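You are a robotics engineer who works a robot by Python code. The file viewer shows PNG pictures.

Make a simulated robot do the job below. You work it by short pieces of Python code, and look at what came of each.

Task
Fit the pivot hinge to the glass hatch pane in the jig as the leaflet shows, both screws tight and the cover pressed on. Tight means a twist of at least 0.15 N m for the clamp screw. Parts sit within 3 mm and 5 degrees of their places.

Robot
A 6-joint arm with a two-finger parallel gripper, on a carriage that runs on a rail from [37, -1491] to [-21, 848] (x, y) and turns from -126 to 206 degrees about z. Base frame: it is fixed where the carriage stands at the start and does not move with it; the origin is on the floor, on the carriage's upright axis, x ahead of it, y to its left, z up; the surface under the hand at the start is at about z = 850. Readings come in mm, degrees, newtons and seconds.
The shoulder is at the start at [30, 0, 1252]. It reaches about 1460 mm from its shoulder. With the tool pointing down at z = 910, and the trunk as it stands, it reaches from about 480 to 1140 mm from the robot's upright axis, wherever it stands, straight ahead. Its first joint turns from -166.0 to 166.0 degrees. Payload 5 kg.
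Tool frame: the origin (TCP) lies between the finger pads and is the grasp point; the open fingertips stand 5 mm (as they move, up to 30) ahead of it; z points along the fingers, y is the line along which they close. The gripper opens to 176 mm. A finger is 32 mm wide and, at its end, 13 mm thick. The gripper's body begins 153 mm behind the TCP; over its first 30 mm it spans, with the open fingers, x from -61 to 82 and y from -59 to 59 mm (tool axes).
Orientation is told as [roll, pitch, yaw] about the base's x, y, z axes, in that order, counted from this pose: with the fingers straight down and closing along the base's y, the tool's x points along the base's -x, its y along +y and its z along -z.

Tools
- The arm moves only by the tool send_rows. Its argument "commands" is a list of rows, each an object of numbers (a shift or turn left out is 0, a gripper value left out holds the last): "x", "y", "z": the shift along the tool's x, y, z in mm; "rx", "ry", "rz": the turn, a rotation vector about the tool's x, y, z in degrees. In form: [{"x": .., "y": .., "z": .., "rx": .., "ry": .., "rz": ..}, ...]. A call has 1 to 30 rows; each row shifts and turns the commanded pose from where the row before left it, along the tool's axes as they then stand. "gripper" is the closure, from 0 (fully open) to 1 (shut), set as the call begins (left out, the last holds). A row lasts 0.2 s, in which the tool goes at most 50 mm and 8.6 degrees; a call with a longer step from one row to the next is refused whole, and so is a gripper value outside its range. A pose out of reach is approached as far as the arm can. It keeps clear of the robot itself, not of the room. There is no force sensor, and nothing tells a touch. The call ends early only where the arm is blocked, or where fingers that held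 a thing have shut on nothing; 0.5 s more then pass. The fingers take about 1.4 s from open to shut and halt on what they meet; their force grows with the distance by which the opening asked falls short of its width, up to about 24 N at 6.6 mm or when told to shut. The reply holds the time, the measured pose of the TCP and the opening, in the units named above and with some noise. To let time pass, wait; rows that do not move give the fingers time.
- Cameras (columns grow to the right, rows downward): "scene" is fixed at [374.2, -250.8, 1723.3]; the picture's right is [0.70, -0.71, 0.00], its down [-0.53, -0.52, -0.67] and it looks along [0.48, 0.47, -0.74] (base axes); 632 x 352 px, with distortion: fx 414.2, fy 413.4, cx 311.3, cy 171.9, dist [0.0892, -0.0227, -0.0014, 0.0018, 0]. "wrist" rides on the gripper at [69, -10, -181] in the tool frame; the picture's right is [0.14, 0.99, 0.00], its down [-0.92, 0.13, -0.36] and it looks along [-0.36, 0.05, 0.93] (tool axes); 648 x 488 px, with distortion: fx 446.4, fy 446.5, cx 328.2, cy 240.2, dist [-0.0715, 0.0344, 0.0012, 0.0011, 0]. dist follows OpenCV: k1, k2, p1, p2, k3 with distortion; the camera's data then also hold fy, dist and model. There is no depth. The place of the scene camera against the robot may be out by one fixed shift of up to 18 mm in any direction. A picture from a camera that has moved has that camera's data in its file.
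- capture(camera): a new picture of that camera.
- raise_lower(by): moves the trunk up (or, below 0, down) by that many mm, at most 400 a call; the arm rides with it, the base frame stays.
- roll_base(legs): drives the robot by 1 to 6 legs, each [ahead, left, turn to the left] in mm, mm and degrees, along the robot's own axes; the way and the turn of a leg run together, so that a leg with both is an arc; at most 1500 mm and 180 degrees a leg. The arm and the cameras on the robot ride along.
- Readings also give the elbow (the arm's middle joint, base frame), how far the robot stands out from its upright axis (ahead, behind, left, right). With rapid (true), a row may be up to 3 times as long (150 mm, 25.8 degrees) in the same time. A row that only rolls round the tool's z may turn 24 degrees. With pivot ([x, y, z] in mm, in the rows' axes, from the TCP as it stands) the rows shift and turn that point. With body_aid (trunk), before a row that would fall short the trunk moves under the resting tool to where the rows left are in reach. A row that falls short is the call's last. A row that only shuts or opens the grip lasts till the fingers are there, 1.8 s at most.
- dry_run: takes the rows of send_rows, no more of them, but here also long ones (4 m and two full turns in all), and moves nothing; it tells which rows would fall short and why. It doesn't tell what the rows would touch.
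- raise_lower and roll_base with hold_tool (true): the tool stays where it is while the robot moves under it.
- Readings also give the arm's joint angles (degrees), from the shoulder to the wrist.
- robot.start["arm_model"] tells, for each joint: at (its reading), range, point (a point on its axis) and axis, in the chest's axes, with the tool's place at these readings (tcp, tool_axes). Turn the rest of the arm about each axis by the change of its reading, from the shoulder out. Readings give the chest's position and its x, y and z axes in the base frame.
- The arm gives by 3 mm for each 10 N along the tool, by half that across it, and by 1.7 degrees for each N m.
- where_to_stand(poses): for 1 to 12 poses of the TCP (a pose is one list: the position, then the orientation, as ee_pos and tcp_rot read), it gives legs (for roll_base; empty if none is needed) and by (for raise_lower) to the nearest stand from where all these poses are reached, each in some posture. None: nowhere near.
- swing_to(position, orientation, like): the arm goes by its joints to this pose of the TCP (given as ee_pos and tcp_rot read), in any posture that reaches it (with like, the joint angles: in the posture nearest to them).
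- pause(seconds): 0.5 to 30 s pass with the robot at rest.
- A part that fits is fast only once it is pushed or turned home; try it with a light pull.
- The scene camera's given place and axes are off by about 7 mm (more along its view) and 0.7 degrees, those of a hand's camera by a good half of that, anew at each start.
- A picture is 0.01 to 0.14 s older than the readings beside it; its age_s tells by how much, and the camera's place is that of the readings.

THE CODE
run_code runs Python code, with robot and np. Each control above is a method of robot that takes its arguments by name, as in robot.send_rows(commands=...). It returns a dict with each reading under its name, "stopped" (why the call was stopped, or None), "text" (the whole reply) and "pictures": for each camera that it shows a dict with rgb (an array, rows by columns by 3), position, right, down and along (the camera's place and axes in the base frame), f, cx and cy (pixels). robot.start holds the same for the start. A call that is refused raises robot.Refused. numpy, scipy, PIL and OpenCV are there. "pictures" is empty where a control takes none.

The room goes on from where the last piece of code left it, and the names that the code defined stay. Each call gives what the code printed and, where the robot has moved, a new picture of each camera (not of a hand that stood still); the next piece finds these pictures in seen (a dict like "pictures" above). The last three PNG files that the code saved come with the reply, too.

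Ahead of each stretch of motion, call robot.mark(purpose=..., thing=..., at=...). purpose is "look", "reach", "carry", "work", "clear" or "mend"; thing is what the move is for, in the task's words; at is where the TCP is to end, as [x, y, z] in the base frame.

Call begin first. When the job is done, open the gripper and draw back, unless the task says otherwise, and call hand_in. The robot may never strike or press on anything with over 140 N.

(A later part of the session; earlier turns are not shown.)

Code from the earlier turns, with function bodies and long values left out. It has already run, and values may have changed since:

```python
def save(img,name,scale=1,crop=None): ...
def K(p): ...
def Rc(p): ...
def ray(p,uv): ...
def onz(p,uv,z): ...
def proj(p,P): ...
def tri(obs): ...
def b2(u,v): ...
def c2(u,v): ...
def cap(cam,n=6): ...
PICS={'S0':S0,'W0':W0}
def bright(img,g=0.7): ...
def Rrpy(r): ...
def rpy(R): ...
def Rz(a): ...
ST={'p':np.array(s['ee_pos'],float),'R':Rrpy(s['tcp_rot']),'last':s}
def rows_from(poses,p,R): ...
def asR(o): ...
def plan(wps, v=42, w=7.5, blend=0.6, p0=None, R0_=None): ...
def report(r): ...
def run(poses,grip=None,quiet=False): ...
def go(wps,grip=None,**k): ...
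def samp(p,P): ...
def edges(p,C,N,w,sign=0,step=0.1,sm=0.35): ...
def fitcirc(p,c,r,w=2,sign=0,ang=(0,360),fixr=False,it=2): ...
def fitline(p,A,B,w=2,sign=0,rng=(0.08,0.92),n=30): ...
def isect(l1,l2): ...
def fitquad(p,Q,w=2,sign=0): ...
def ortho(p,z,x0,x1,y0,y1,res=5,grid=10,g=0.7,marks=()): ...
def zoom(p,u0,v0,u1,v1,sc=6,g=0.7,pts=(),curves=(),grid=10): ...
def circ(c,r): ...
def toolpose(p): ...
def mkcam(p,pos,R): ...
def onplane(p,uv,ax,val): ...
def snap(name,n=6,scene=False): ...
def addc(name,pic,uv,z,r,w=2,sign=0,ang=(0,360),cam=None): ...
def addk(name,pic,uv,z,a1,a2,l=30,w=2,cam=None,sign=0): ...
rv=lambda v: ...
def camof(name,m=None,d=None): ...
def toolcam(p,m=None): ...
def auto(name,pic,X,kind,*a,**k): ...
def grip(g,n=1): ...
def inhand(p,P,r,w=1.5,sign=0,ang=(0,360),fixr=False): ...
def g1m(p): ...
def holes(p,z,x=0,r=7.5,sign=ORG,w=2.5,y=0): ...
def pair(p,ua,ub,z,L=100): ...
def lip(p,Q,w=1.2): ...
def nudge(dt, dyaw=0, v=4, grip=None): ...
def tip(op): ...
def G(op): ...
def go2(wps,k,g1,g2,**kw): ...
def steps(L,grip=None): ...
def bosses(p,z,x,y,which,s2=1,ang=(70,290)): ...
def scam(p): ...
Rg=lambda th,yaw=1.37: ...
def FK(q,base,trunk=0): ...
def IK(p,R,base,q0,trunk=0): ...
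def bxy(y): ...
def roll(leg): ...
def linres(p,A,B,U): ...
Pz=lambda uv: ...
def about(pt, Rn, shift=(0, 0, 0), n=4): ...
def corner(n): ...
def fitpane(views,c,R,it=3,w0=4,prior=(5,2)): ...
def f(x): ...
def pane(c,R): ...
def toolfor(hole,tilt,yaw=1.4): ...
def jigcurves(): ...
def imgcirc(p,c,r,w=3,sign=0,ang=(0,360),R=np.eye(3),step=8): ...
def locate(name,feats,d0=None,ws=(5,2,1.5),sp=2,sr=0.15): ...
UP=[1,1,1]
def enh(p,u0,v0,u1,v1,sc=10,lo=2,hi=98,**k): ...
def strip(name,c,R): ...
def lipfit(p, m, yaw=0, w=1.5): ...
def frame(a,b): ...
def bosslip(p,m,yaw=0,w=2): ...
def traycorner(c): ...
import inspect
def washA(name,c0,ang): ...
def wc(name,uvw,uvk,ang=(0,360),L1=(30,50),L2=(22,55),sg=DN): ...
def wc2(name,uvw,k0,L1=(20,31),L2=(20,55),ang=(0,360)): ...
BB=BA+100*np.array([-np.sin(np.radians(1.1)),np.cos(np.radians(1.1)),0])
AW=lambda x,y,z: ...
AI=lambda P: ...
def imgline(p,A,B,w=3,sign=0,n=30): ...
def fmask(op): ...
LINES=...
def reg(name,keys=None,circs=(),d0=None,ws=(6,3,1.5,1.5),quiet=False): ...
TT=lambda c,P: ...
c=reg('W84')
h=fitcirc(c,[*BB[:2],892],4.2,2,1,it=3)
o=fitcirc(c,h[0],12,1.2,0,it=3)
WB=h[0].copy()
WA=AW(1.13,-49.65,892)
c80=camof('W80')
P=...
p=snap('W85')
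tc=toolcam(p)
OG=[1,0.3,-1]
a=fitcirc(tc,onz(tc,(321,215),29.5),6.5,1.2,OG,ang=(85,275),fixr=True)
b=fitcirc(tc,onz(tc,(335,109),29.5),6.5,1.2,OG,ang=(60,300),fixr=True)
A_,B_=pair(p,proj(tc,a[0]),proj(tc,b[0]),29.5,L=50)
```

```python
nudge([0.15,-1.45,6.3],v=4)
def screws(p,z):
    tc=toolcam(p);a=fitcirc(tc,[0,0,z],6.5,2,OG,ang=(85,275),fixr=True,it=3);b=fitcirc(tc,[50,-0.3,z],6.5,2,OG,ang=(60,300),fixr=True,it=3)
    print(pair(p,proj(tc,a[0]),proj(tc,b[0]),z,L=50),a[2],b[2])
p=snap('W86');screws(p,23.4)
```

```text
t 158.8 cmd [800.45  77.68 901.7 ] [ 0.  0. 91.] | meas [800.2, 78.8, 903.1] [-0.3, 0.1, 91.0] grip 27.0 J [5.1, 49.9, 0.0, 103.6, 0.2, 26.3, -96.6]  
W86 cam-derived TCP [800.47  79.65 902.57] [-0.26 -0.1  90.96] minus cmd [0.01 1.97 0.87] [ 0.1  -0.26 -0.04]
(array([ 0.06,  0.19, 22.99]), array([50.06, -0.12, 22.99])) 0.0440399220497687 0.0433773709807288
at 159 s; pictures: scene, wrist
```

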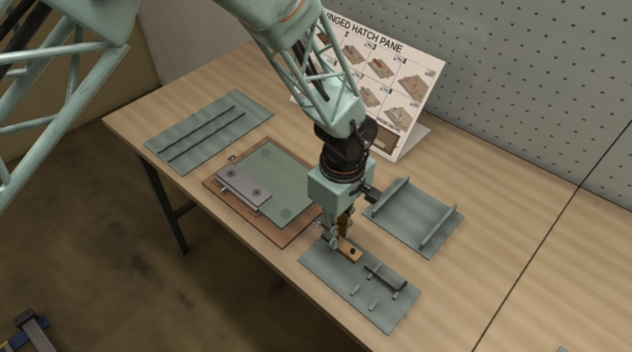

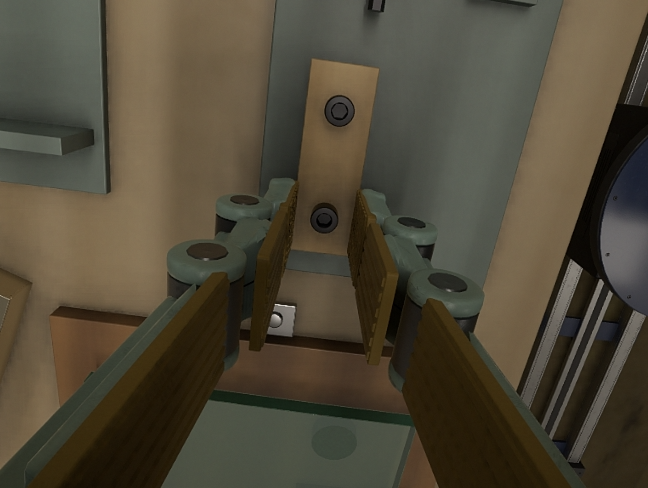

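```python
r=grip(G(6.0))
p=snap('W87');screws(p,23.0)
im1=enh(p,290,180,360,250,8)
assert r['grip_width']>9.5
robot.mark(purpose='carry',thing='first screw',at=[752.0,411.0,935.0])
go([(ST['p']+[0,0,22],None,8),(ST['p']+[0,0,34],None,12)])
p=snap('W88',scene=True)
save(np.hstack([im1,enh(p,290,180,360,250,8)]),'a.png')
sc=scam(PICS['SW88']);print(proj(sc,np.array([800.3,78.5,900])))
save(enh(sc,315,205,365,255,16,curves=[np.array([[800.3,78.5,906],[800.3,78.5,890]])]),'b.png')
```

```text
t 159.6 cmd [800.45  77.68 901.7 ] [ 0.  0. 91.] | meas [800.2, 78.8, 903.1] [-0.3, 0.1, 91.0] grip 13.2 J [5.1, 49.9, 0.0, 103.6, 0.1, 26.3, -96.6]  
W87 cam-derived TCP [800.54  79.64 902.67] [-0.28 -0.09 90.95] minus cmd [0.09 1.96 0.97] [ 0.1  -0.28 -0.05]
(array([ 0.07, -0.01, 23.  ]), array([50.07, -0.08, 23.  ])) 0.05440140279899275 0.04771069882983214
t 161.0 cmd [800.45  77.68 935.7 ] [ 0.  0. 91.] | meas [803.0, 79.3, 937.6] [-0.3, 0.1, 91.0] grip 13.2 J [5.0, 47.4, 0.0, 103.3, 0.2, 29.0, -96.5]  
W88 cam-derived TCP [802.59  79.2  936.92] [-0.36 -0.15 91.02] minus cmd [2.14 1.52 1.22] [ 0.15 -0.36  0.02]
[336.15 232.54]
at 161 s; pictures: scene, wrist, a.png, b.png
```

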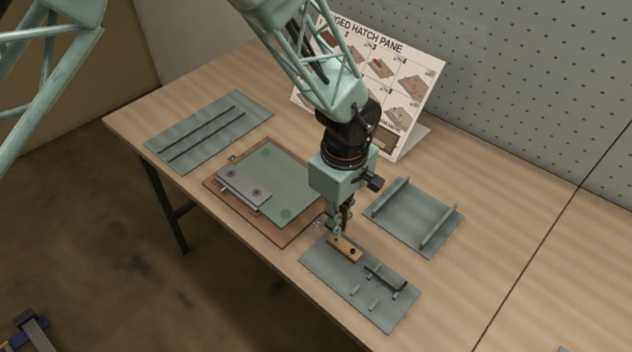

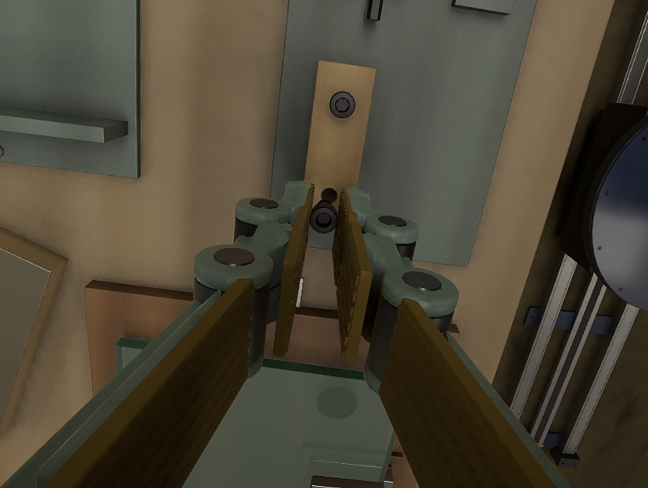

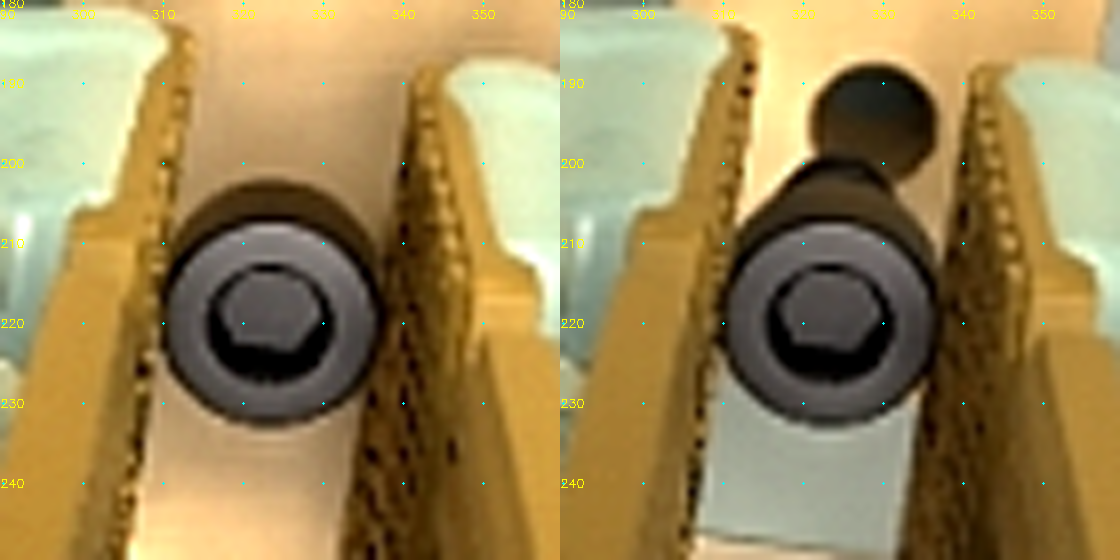

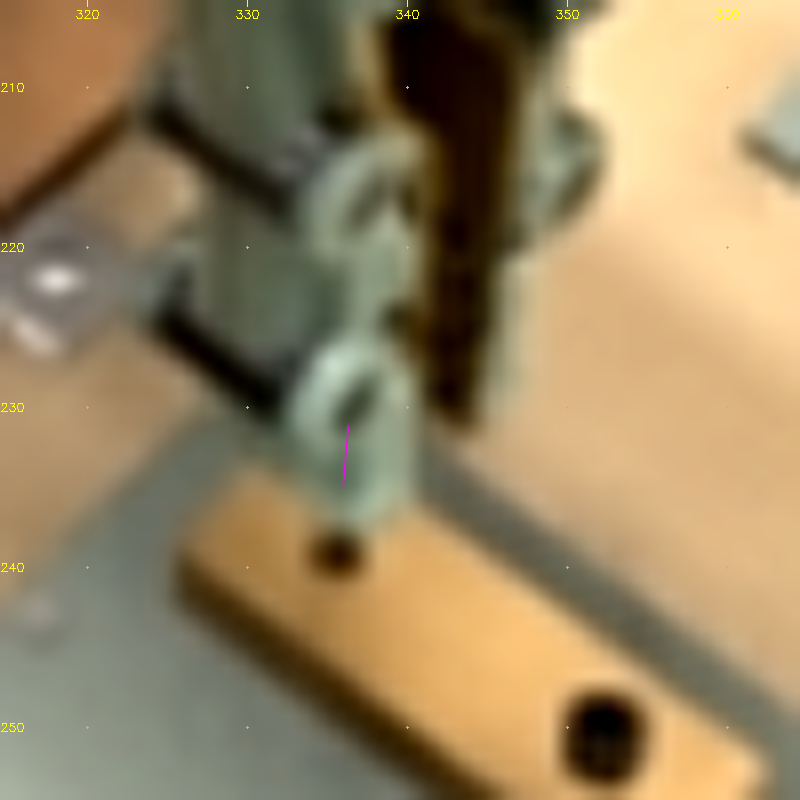

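```python
tc=toolcam(p)
for L in (12,14,16,18): print(L,proj(tc,np.array([4.07,0,30.7+L])))
print(proj(tc,np.array([6.57,0,30.7])))
save(enh(tc,305,185,345,240,16,curves=[circ([0.07,0,30.7+14],4),circ([0.07,0,30.7],6.5)]),'a.png')
print(p['rgb'][194:206,323:326].mean(1).round())
q=IK if 'IK' in globals() else None
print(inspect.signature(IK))
rows=rows_from([(np.array([752,411,945.]),Rrpy([0,0,181]))],ST['p'],ST['R'])
print(robot.dry_run(commands=rows)['text'])
```

```text
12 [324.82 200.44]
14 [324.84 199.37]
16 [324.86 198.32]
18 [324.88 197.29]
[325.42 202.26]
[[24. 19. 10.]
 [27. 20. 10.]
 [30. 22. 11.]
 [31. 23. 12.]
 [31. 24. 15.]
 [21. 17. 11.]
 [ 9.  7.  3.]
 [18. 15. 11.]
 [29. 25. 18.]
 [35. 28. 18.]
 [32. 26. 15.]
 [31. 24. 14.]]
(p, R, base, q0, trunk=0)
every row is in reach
at 161 s; pictures: scene, wrist, a.png
```

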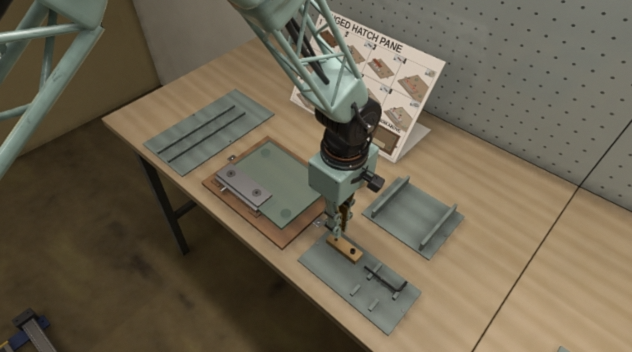

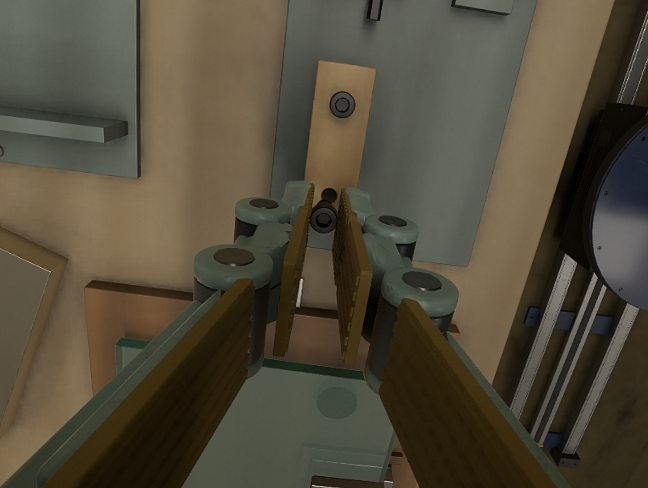

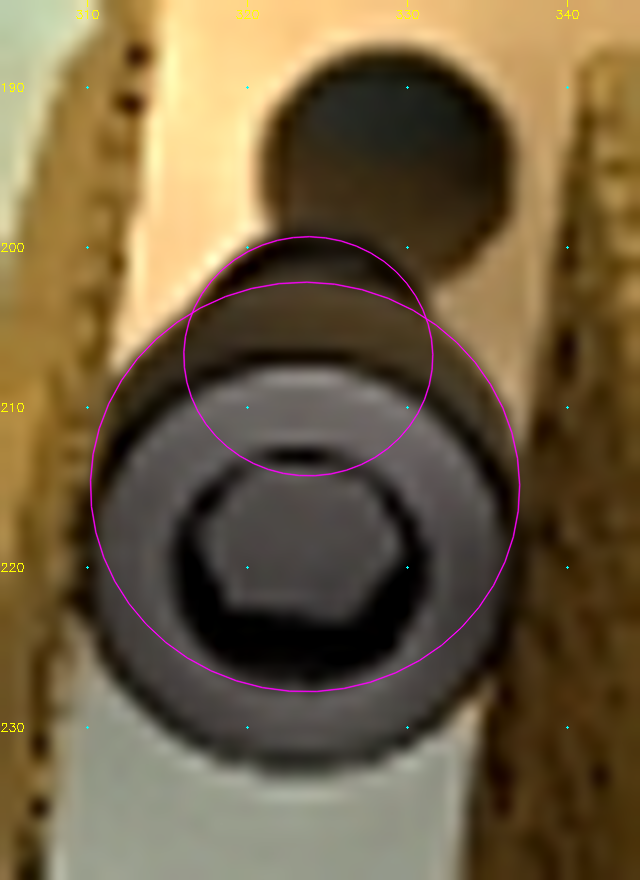

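```python
P=plan([([795,130,958],[0,0,106],36),([753,398,958],[0,0,177],40),([751.3,410.2,950],[0,0,181],12),([751.3,410.2,940.5],None,6)],w=8.4)
print(len(P));run(P)
p=snap('W89',scene=True);save(bright(p['rgb'],0.7),'a.png',2)
save(enh(p,290,170,360,250,10),'b.png')
sc=scam(PICS['SW89']);u,v=proj(sc,np.array([752,411,900.])).astype(int)
save(enh(sc,u-25,v-30,u+25,v+20,16),'c.png')
```

```text
15
t 164.5 cmd [751.3 410.2 940.5] [   0.    0. -179.] | meas [750.6, 411.4, 941.6] [0.1, -0.1, -178.9] grip 13.2 J [-20.0, 46.8, 0.0, 104.3, -0.1, 29.0, -161.3]  
W89 cam-derived TCP [749.88 411.44 941.22] [   0.18   -0.23 -178.87] minus cmd [-1.42  1.24  0.72] [-0.19  0.23  0.13]
at 164 s; pictures: scene, wrist, a.png, b.png, c.png
```

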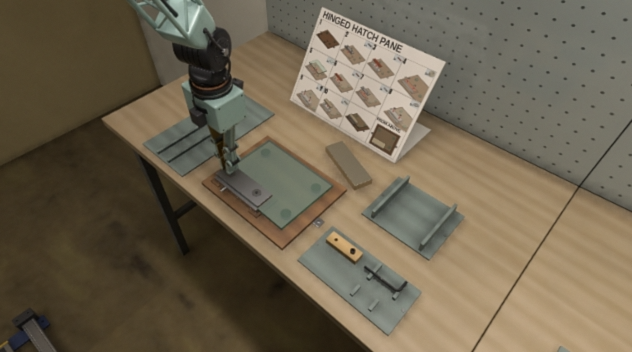

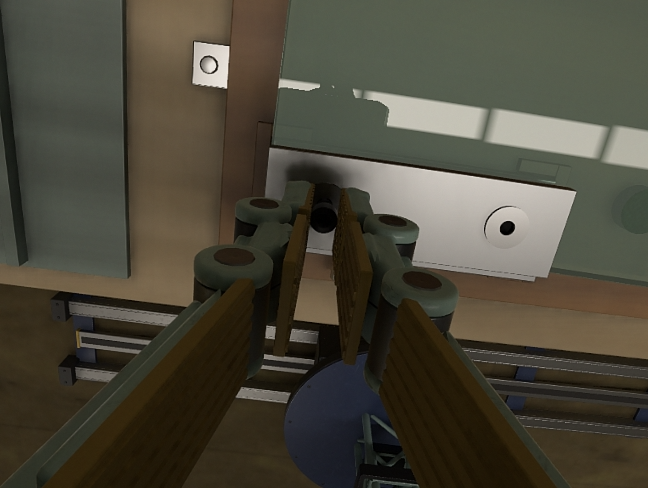

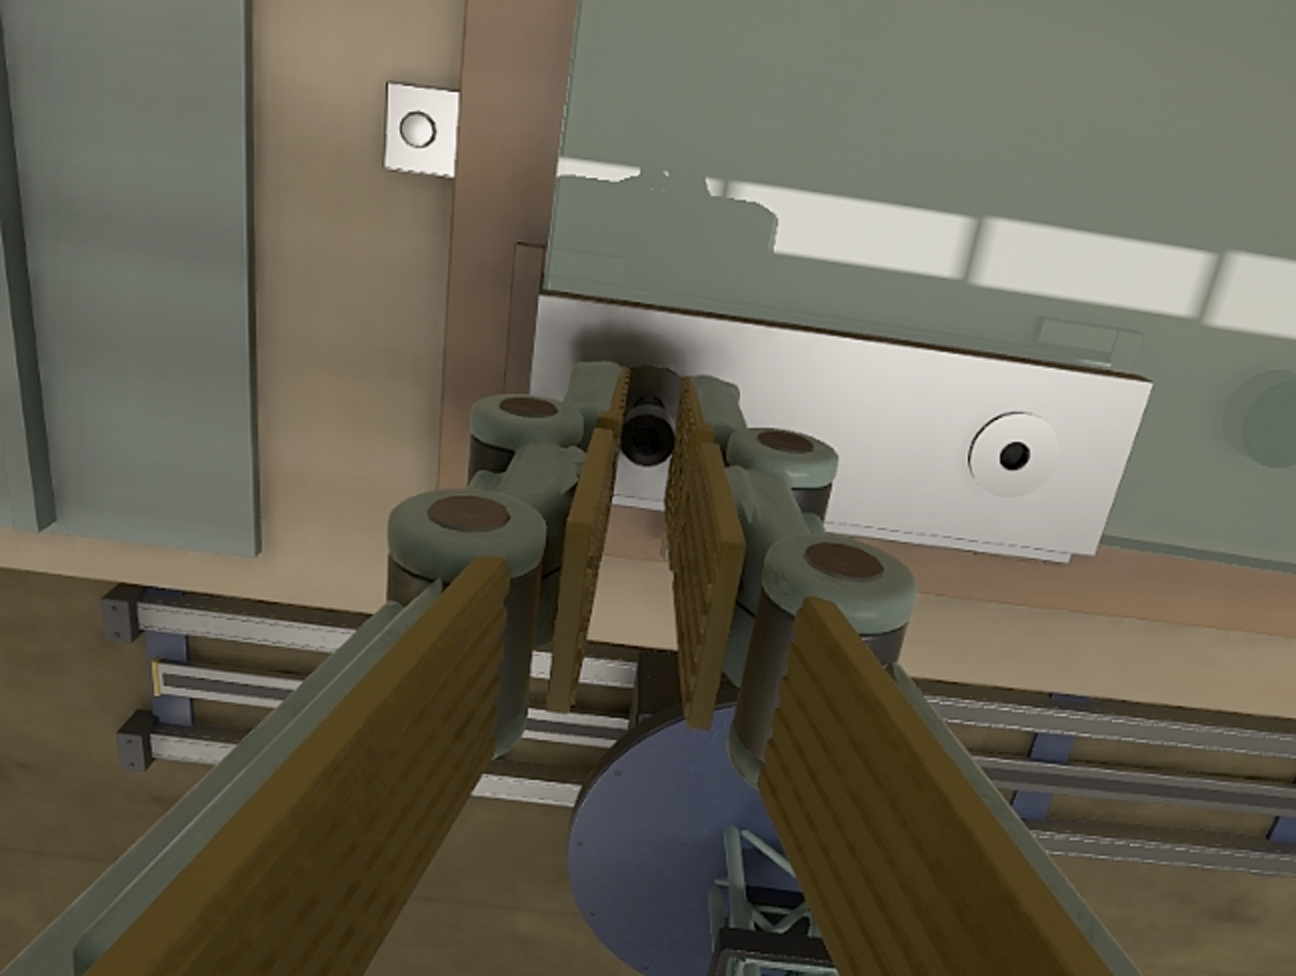

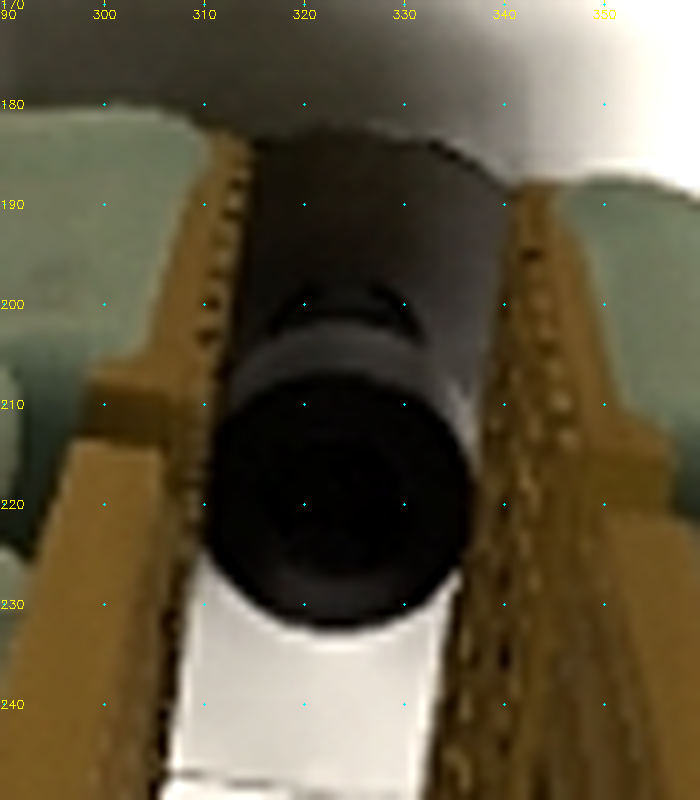

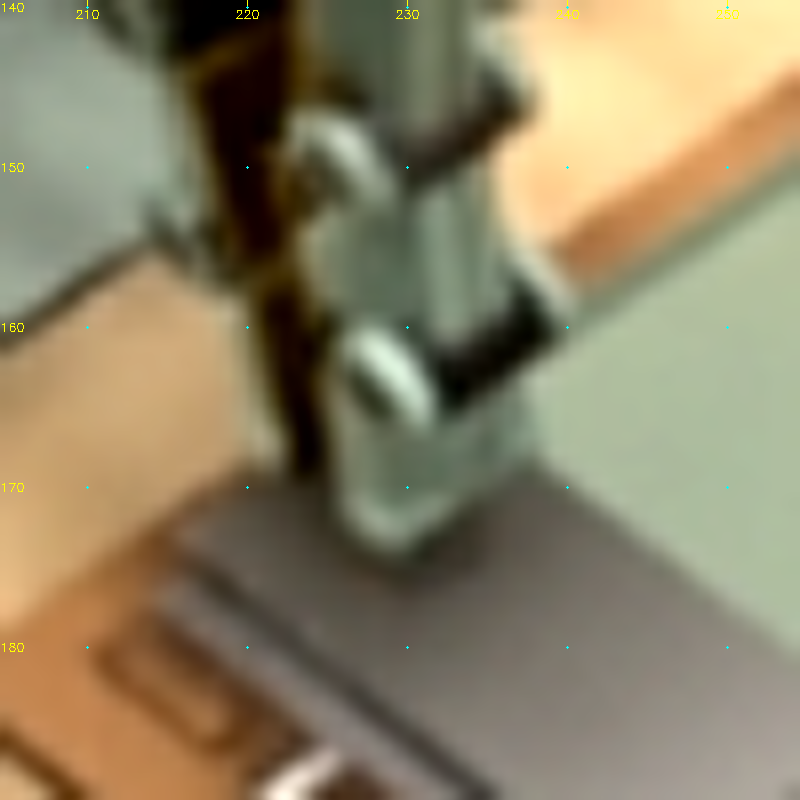

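```python
PL=['near','far','endA','endB']
def rep(c,W,B):
    print('washer hole, tool',TT(c,W),'bore, tool',TT(c,B))
for keys in (PL,['far','endA','endB']):
    c=reg('W89',keys,circs=[(WA,4.2,UP,(0,360))],ws=(3,2,1.2,1.2));rep(c,WB,BB)
print(AI(fitcirc(c,WA,4.2,1,1)[0]),AI(WA))
o=fitcirc(c,WB,12,1,UP,ang=(-40,15),fixr=True);print(AI(o[0]),AI(WB))
save(enh(c,300,175,350,240,14,lo=0,hi=70,curves=[circ(WB,4.2),circ(WB,12)]),'a.png')
save(zoom(c,250,130,600,300,4,0.9,curves=[circ(WA,4.2),circ(WA,12)]+[np.linspace(*LINES[k_],20) for k_ in PL],grid=0),'b.png')
save(enh(c,300,175,350,240,14,lo=0,hi=60),'c.png')
```

```text
W89 d [ 0.96 -0.01  0.5   0.03 -0.08  0.17] tcp [750.83 411.43 941.72] [   0.16   -0.16 -178.7 ] minus cmd [-0.47  1.23  1.22]
  res [('near', 5, 1.12, 1.12), ('far', 17, -0.16, 0.17), ('endA', 30, 0.01, 0.09), ('endB', 14, 0.01, 0.05), ('c', 13, -0.11, 0.53)]
washer hole, tool [ 1.07  0.26 49.72] bore, tool [ 1.5   0.03 55.21]
W89 d [ 1.    0.1   0.55 -0.01 -0.01 -0.06] tcp [750.87 411.53 941.77] [   0.19   -0.22 -178.92] minus cmd [-0.43  1.33  1.27]
  res [('far', 30, 0.03, 0.06), ('endA', 30, -0.02, 0.05), ('endB', 14, 0.01, 0.06), ('c', 15, -0.35, 0.48)]
washer hole, tool [ 1.09  0.33 49.77] bore, tool [ 1.52  0.09 55.26]
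[ -0.68 -49.75 892.  ] [  1.13 -49.65 892.  ]
[ -1.9   48.09 892.  ] [ -0.41  49.78 892.  ]
at 164 s; pictures: a.png, b.png, c.png
```

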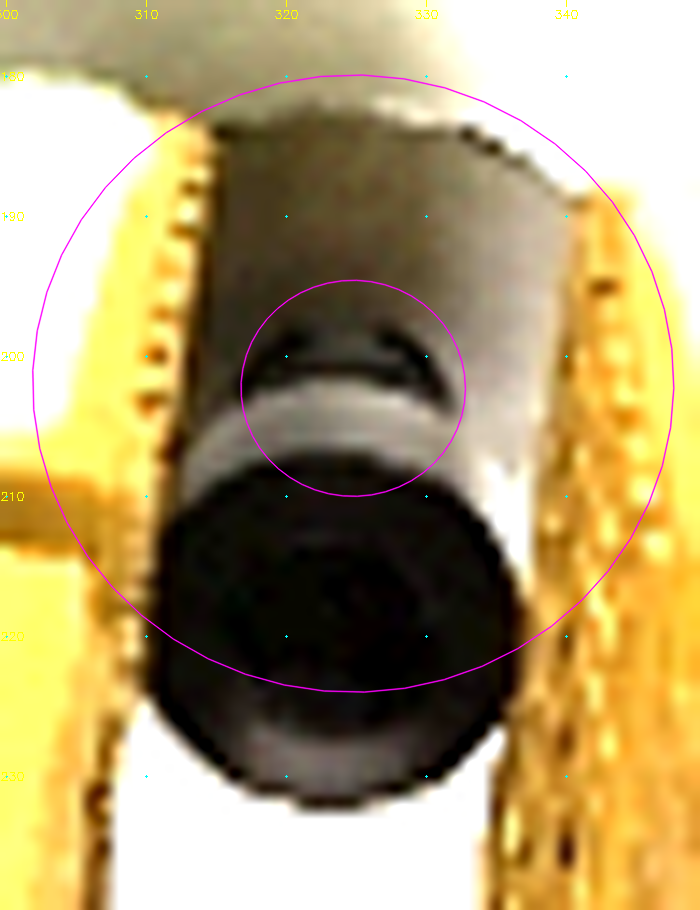

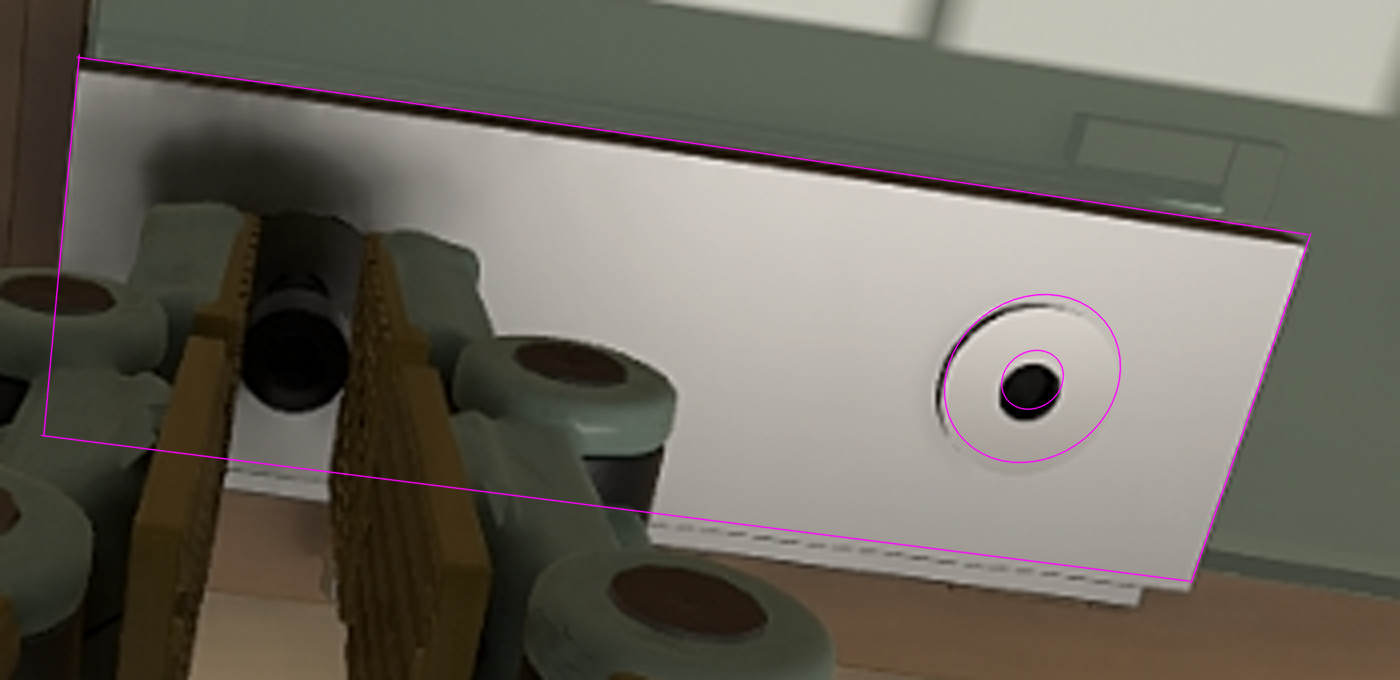

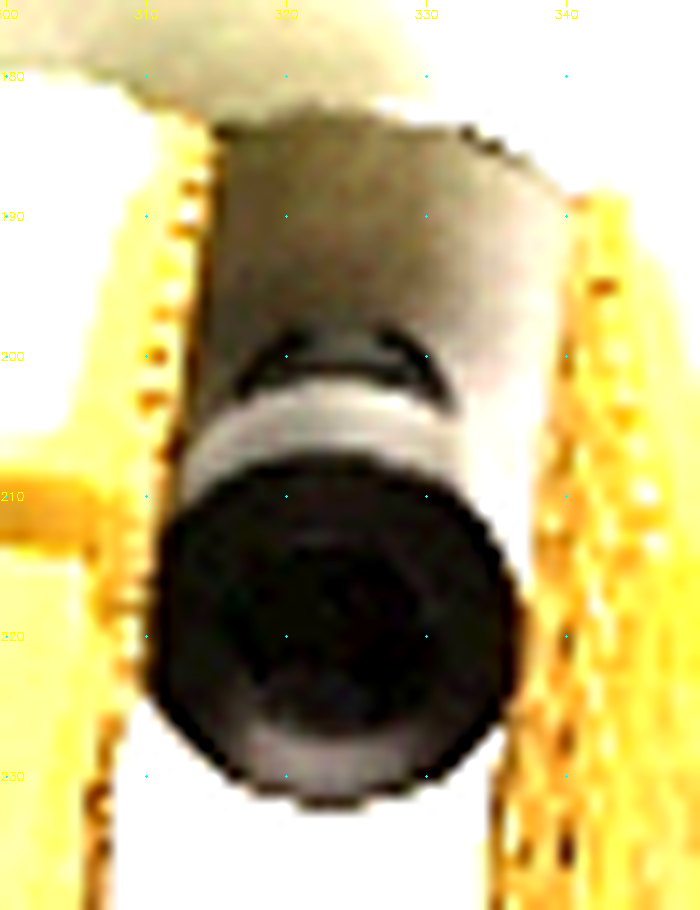

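```python
for keys in (PL,['endA','endB']):
    c=reg('W89',keys,circs=[(WA,4.2,UP,(0,360))],d0=[2.7,0.1,0.5,0,0,0],ws=(1.5,1.2,1.2));rep(c,WB,BB)
    print(AI(fitcirc(c,WA,4.2,1,1)[0]),AI(WA))
c=reg('W89',PL,circs=[(WA,4.2,UP,(0,360))],d0=[2.7,0.1,0.5,0,0,0],ws=(1.5,1.2,1.2),quiet=True)
save(enh(c,300,175,350,240,14,lo=0,hi=70,curves=[circ(WB,4.2),circ(WB,12),circ(WB-[0,0,2],12)]),'a.png')
```

```text
W89 d [ 2.58  0.21  0.41 -0.07  0.04 -0.  ] tcp [752.46 411.64 941.63] [   0.25   -0.28 -178.87] minus cmd [1.16 1.44 1.13]
  res [('near', 14, -0.64, 0.65), ('far', 30, -0.05, 0.1), ('endA', 30, -0.0, 0.05), ('endB', 13, 0.02, 0.08), ('c', 45, 0.1, 0.2)]
washer hole, tool [-0.45  0.36 49.63] bore, tool [-0.01  0.11 55.13]
[  0.96 -49.7  892.  ] [  1.13 -49.65 892.  ]
W89 d [ 2.66  0.21  0.36 -0.08 -0.01  0.01] tcp [752.54 411.64 941.58] [   0.26   -0.22 -178.86] minus cmd [1.24 1.44 1.08]
  res [('endA', 30, 0.05, 0.1), ('endB', 13, 0.0, 0.1), ('c', 45, 0.11, 0.19)]
washer hole, tool [-0.58  0.35 49.58] bore, tool [-0.15  0.1  55.08]
[  1.12 -49.69 892.  ] [  1.13 -49.65 892.  ]
at 164 s; pictures: a.png
```

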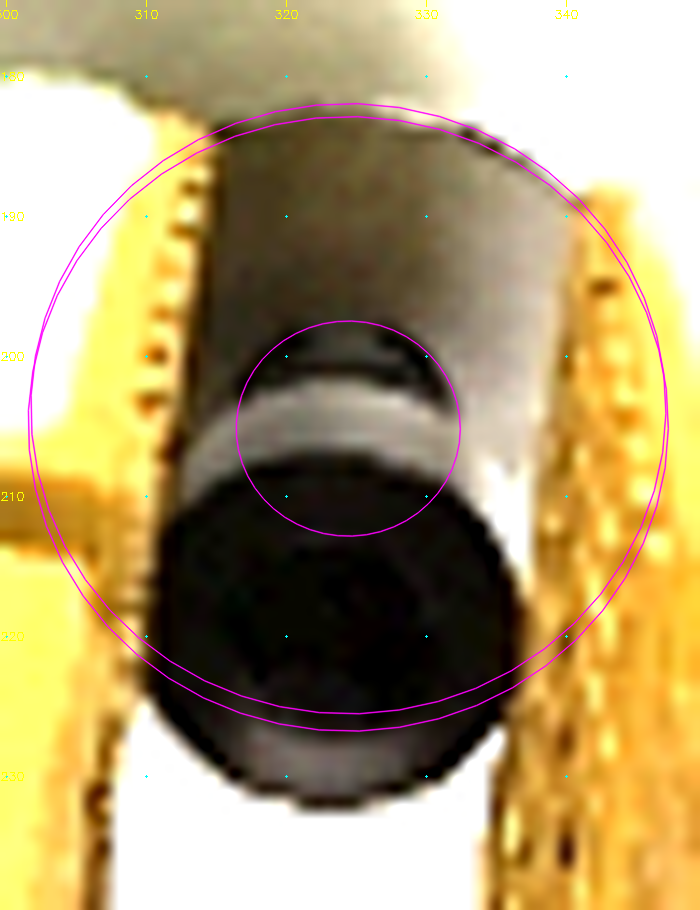

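```python
steps([[-0.45,0.3,1.5],[0,0,1.5],[0,0,1.5],[0.2,-0.1,1.5]])
def look180(name,W,B,Wo,off=(1.2,1.4,1.1),keys=('far','endA','endB')):
    p=snap(name);c0=camof(name,None,np.zeros(6));best=None
    # start from the other washer's hole
    u=proj(c0,Wo);im=gaussian_filter(p['rgb'].astype(float).sum(2),3);ui,vi=np.round(u).astype(int);sub=im[vi-10:vi+11,ui-10:ui+11];j=np.unravel_index(sub.argmin(),sub.shape)
    h=fitcirc(c0,onz(c0,(ui-10+j[1],vi-10+j[0]),892),4.2,2,1,it=3)[0]
    c=reg(name,list(keys),circs=[(Wo,4.2,UP,(0,360))],d0=[*(Wo-h)[:2],0,0,0,0],ws=(1.8,1.2,1.2));rep(c,W,B);return c
from scipy.ndimage import gaussian_filter
c=look180('W90',WB,BB,WA)
save(np.hstack([enh(c,300,175,350,240,12,lo=0,hi=70,curves=[circ(WB,12)]),enh(c,300,175,350,240,12,lo=0,hi=60)]),'a.png')
```

```text
t 165.6 cmd [751.05 410.   934.5 ] [   0.    0. -179.] | meas [751.5, 410.1, 934.8] [0.1, -0.1, -178.9] grip 13.2 J [-20.0, 47.2, 0.0, 104.3, -0.1, 28.6, -161.3]  
W90 cam-derived TCP [750.31 409.74 935.36] [   0.1    -0.12 -178.98] minus cmd [-0.75 -0.26  0.86] [-0.1   0.12  0.02]
W90 d [ 2.36  0.8   0.19 -0.05 -0.02  0.1 ] tcp [752.67 410.53 935.56] [   0.15   -0.1  -178.88] minus cmd [1.62 0.54 1.06]
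  res [('far', 30, -0.1, 0.11), ('endA', 30, 0.02, 0.02), ('endB', 12, -0.01, 0.01), ('c', 45, 0.09, 0.11)]
washer hole, tool [-0.81 -0.65 43.56] bore, tool [-0.39 -0.89 49.06]
at 166 s; pictures: scene, wrist, a.png
```

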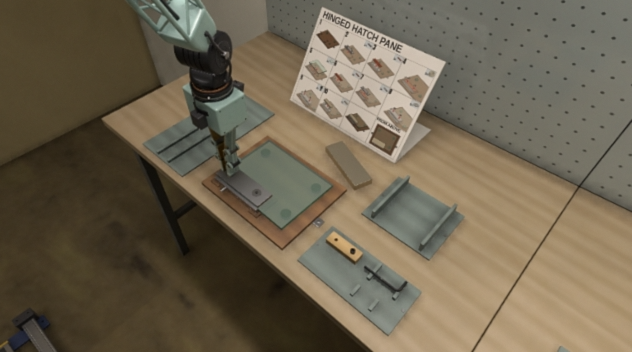

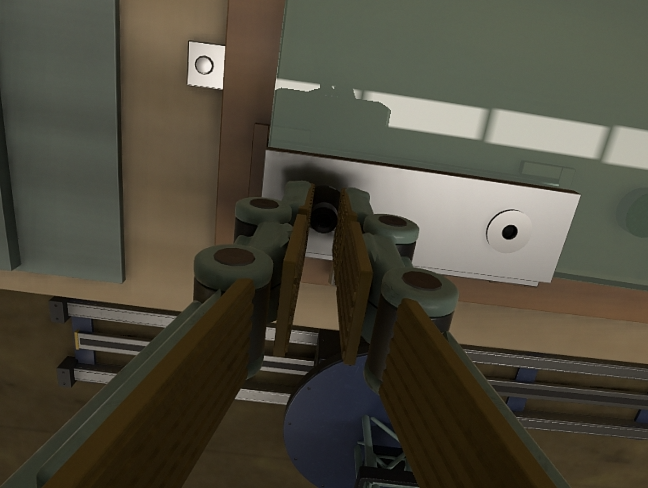

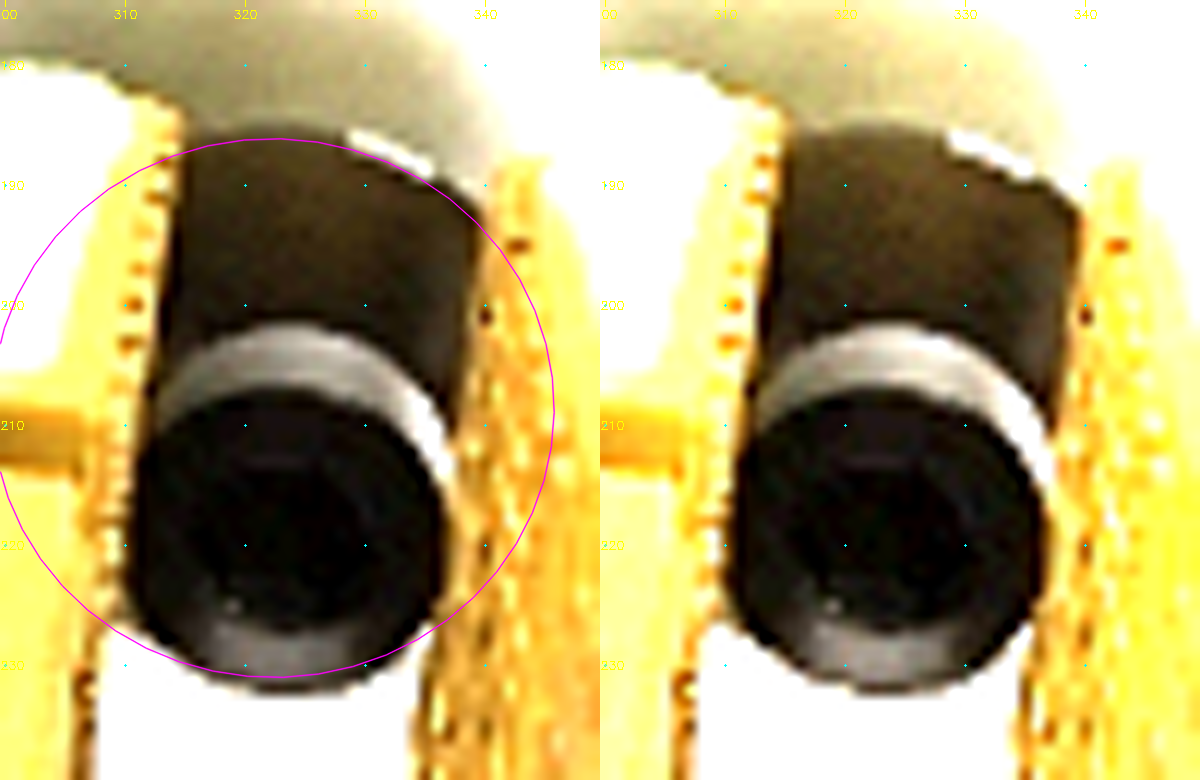

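```python
steps([[-0.3,-0.45,1.0],[0,0,1.3],[0,0,1.4],[0,0,1.3]])
c=look180('W91',WB,BB,WA)
save(np.hstack([enh(c,300,175,350,240,12,lo=0,hi=70,curves=[circ(WB,12)]),enh(c,300,175,350,240,12,lo=0,hi=60)]),'a.png')
```

```text
t 166.6 cmd [750.75 410.44 929.5 ] [   0.    0. -179.] | meas [752.6, 410.9, 931.7] [0.1, -0.1, -178.9] grip 13.2 J [-20.0, 47.5, 0.0, 104.2, -0.1, 28.3, -161.3]  
W91 cam-derived TCP [751.26 411.12 930.92] [   0.05   -0.18 -178.84] minus cmd [0.51 0.68 1.42] [-0.06  0.17  0.16]
W91 d [ 2.13  0.11  0.74 -0.11 -0.03 -0.01] tcp [753.39 411.23 931.67] [   0.16   -0.15 -178.85] minus cmd [2.65 0.79 2.17]
  res [('far', 30, -0.11, 0.11), ('endA', 30, 0.1, 0.1), ('endB', 11, -0.0, 0.0), ('c', 45, 0.1, 0.2)]
washer hole, tool [-1.52  0.04 39.67] bore, tool [-1.09 -0.2  45.17]
at 167 s; pictures: scene, wrist, a.png
```

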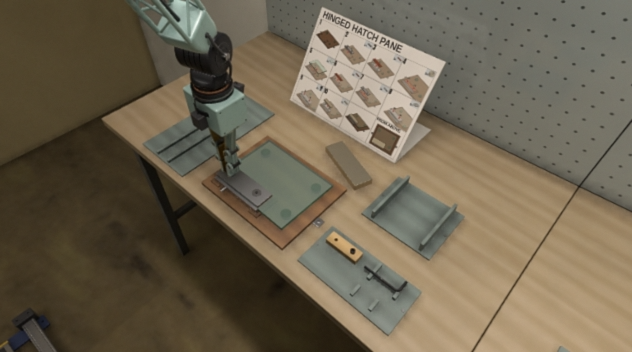

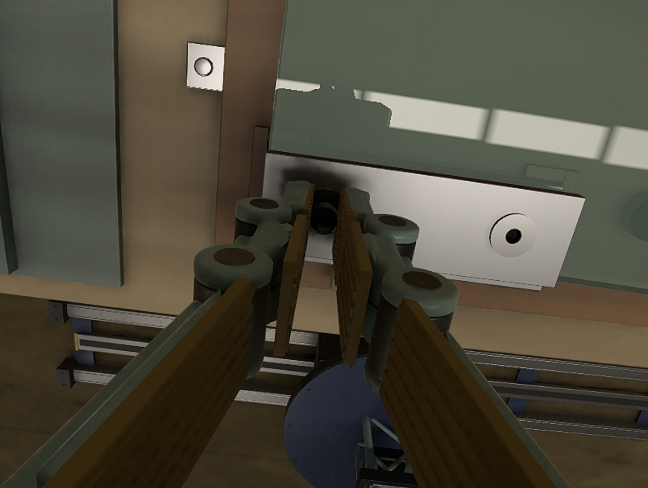

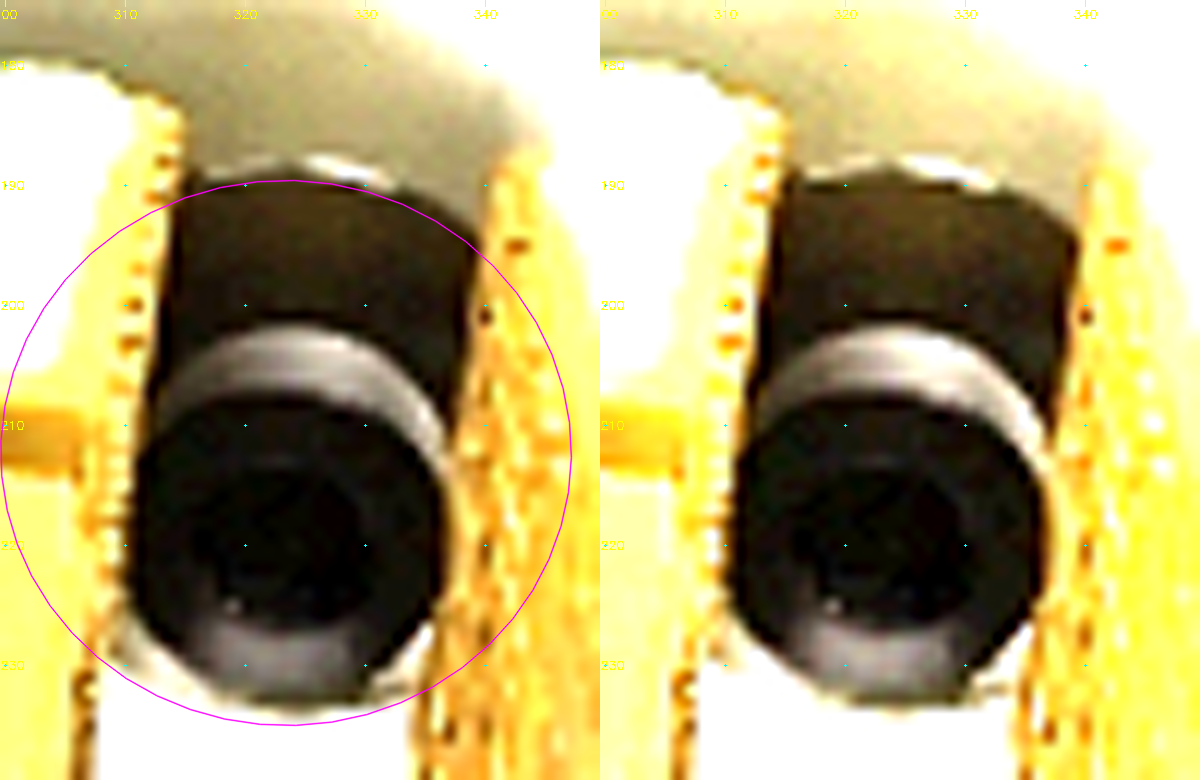

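```python
steps([[-0.6,-0.1,0.3],[0,0,1.3],[0,0,1.4]])
c=look180('W92',WB,BB,WA)
save(np.hstack([enh(c,300,175,350,240,12,lo=0,hi=70,curves=[circ(WB,12)]),enh(c,300,175,350,240,12,lo=0,hi=90)]),'a.png')
```

```text
t 167.3 cmd [750.14 410.53 926.5 ] [   0.    0. -179.] | meas [751.7, 412.1, 929.1] [0.0, -0.1, -178.9] grip 13.2 J [-20.0, 47.7, 0.0, 104.3, 0.0, 28.1, -161.4]  
W92 cam-derived TCP [749.32 410.08 929.66] [  -0.01   -0.21 -178.9 ] minus cmd [-0.82 -0.45  3.16] [0.   0.21 0.1 ]
W92 d [ 3.1   1.51 -0.4  -0.11 -0.03  0.05] tcp [752.43 411.59 929.26] [   0.1    -0.18 -178.85] minus cmd [2.28 1.06 2.76]
  res [('far', 30, -0.15, 0.2), ('endA', 30, 0.1, 0.1), ('endB', 11, 0.01, 0.09), ('c', 45, 0.1, 0.2)]
washer hole, tool [-0.54  0.46 37.27] bore, tool [-0.12  0.23 42.76]
at 167 s; pictures: scene, wrist, a.png
```

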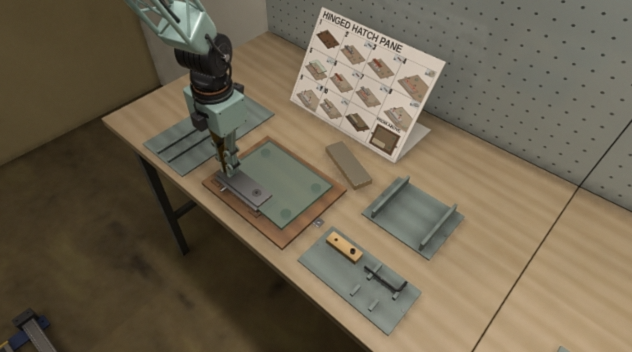

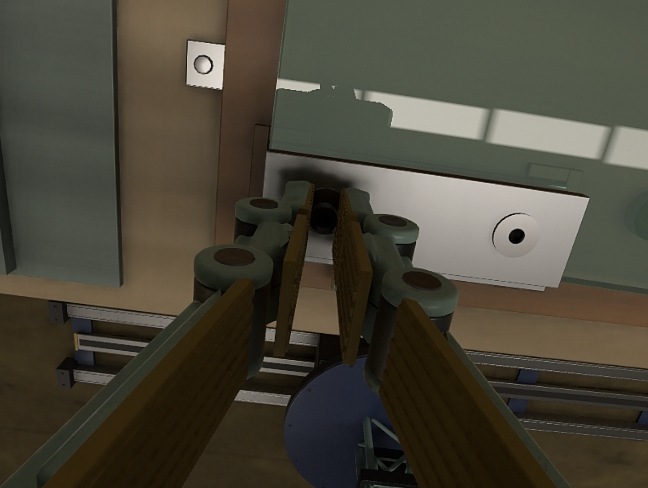

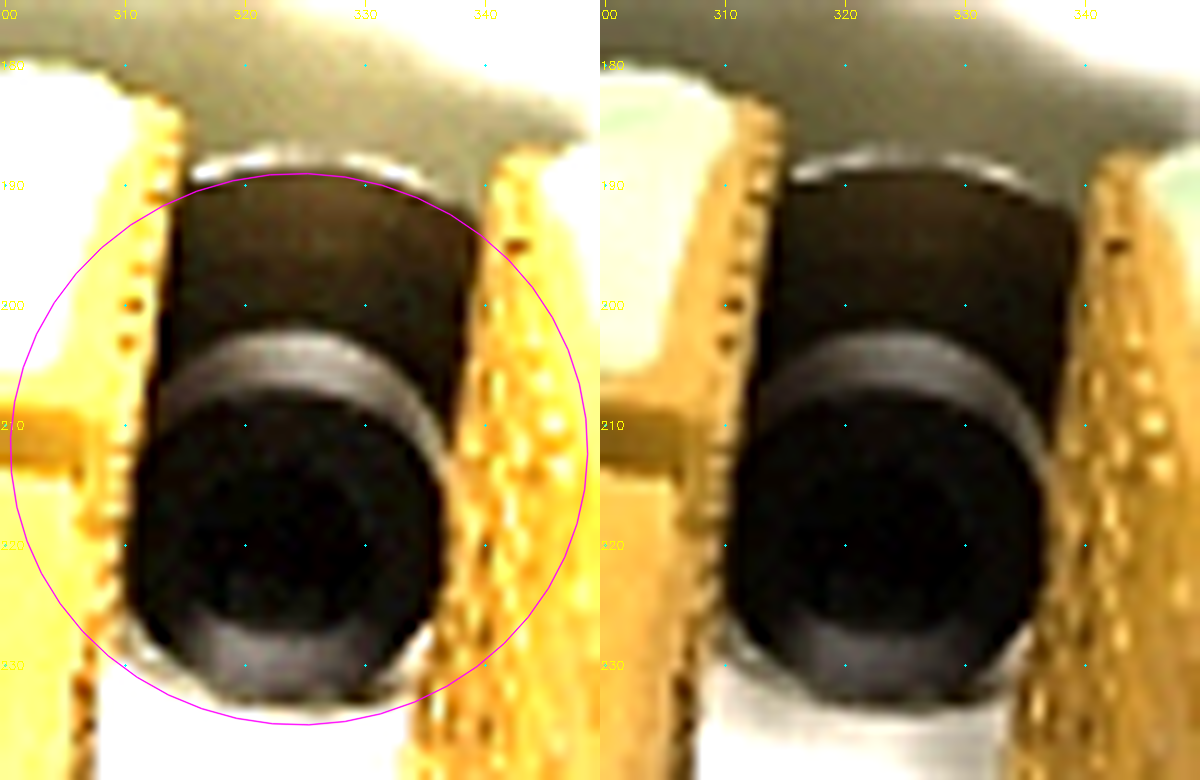

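```python
steps([[0,0,1.3],[0,0,1.2]])
c=look180('W93',WB,BB,WA)
save(np.hstack([enh(c,300,175,350,240,12,lo=0,hi=70,curves=[circ(WB,12)]),enh(c,300,175,350,240,12,lo=0,hi=90)]),'a.png')
```

```text
t 167.9 cmd [750.14 410.53 924.  ] [   0.    0. -179.] | meas [751.7, 412.1, 929.1] [-0.1, 0.0, -178.9] grip 13.2 J [-19.9, 47.7, 0.0, 104.3, 0.2, 28.0, -161.7]  
W93 cam-derived TCP [751.35 410.59 928.68] [  -0.01   -0.23 -178.97] minus cmd [1.2  0.06 4.68] [0.01 0.23 0.03]
W93 d [ 1.09  0.99  0.38 -0.06 -0.03  0.11] tcp [752.44 411.58 929.07] [   0.05   -0.2  -178.86] minus cmd [2.29 1.05 5.07]
  res [('far', 30, -0.09, 0.11), ('endA', 30, 0.1, 0.1), ('endB', 11, -0.01, 0.09), ('c', 45, 0.1, 0.11)]
washer hole, tool [-0.54  0.48 37.07] bore, tool [-0.11  0.26 42.57]
at 168 s; pictures: scene, wrist, a.png
```

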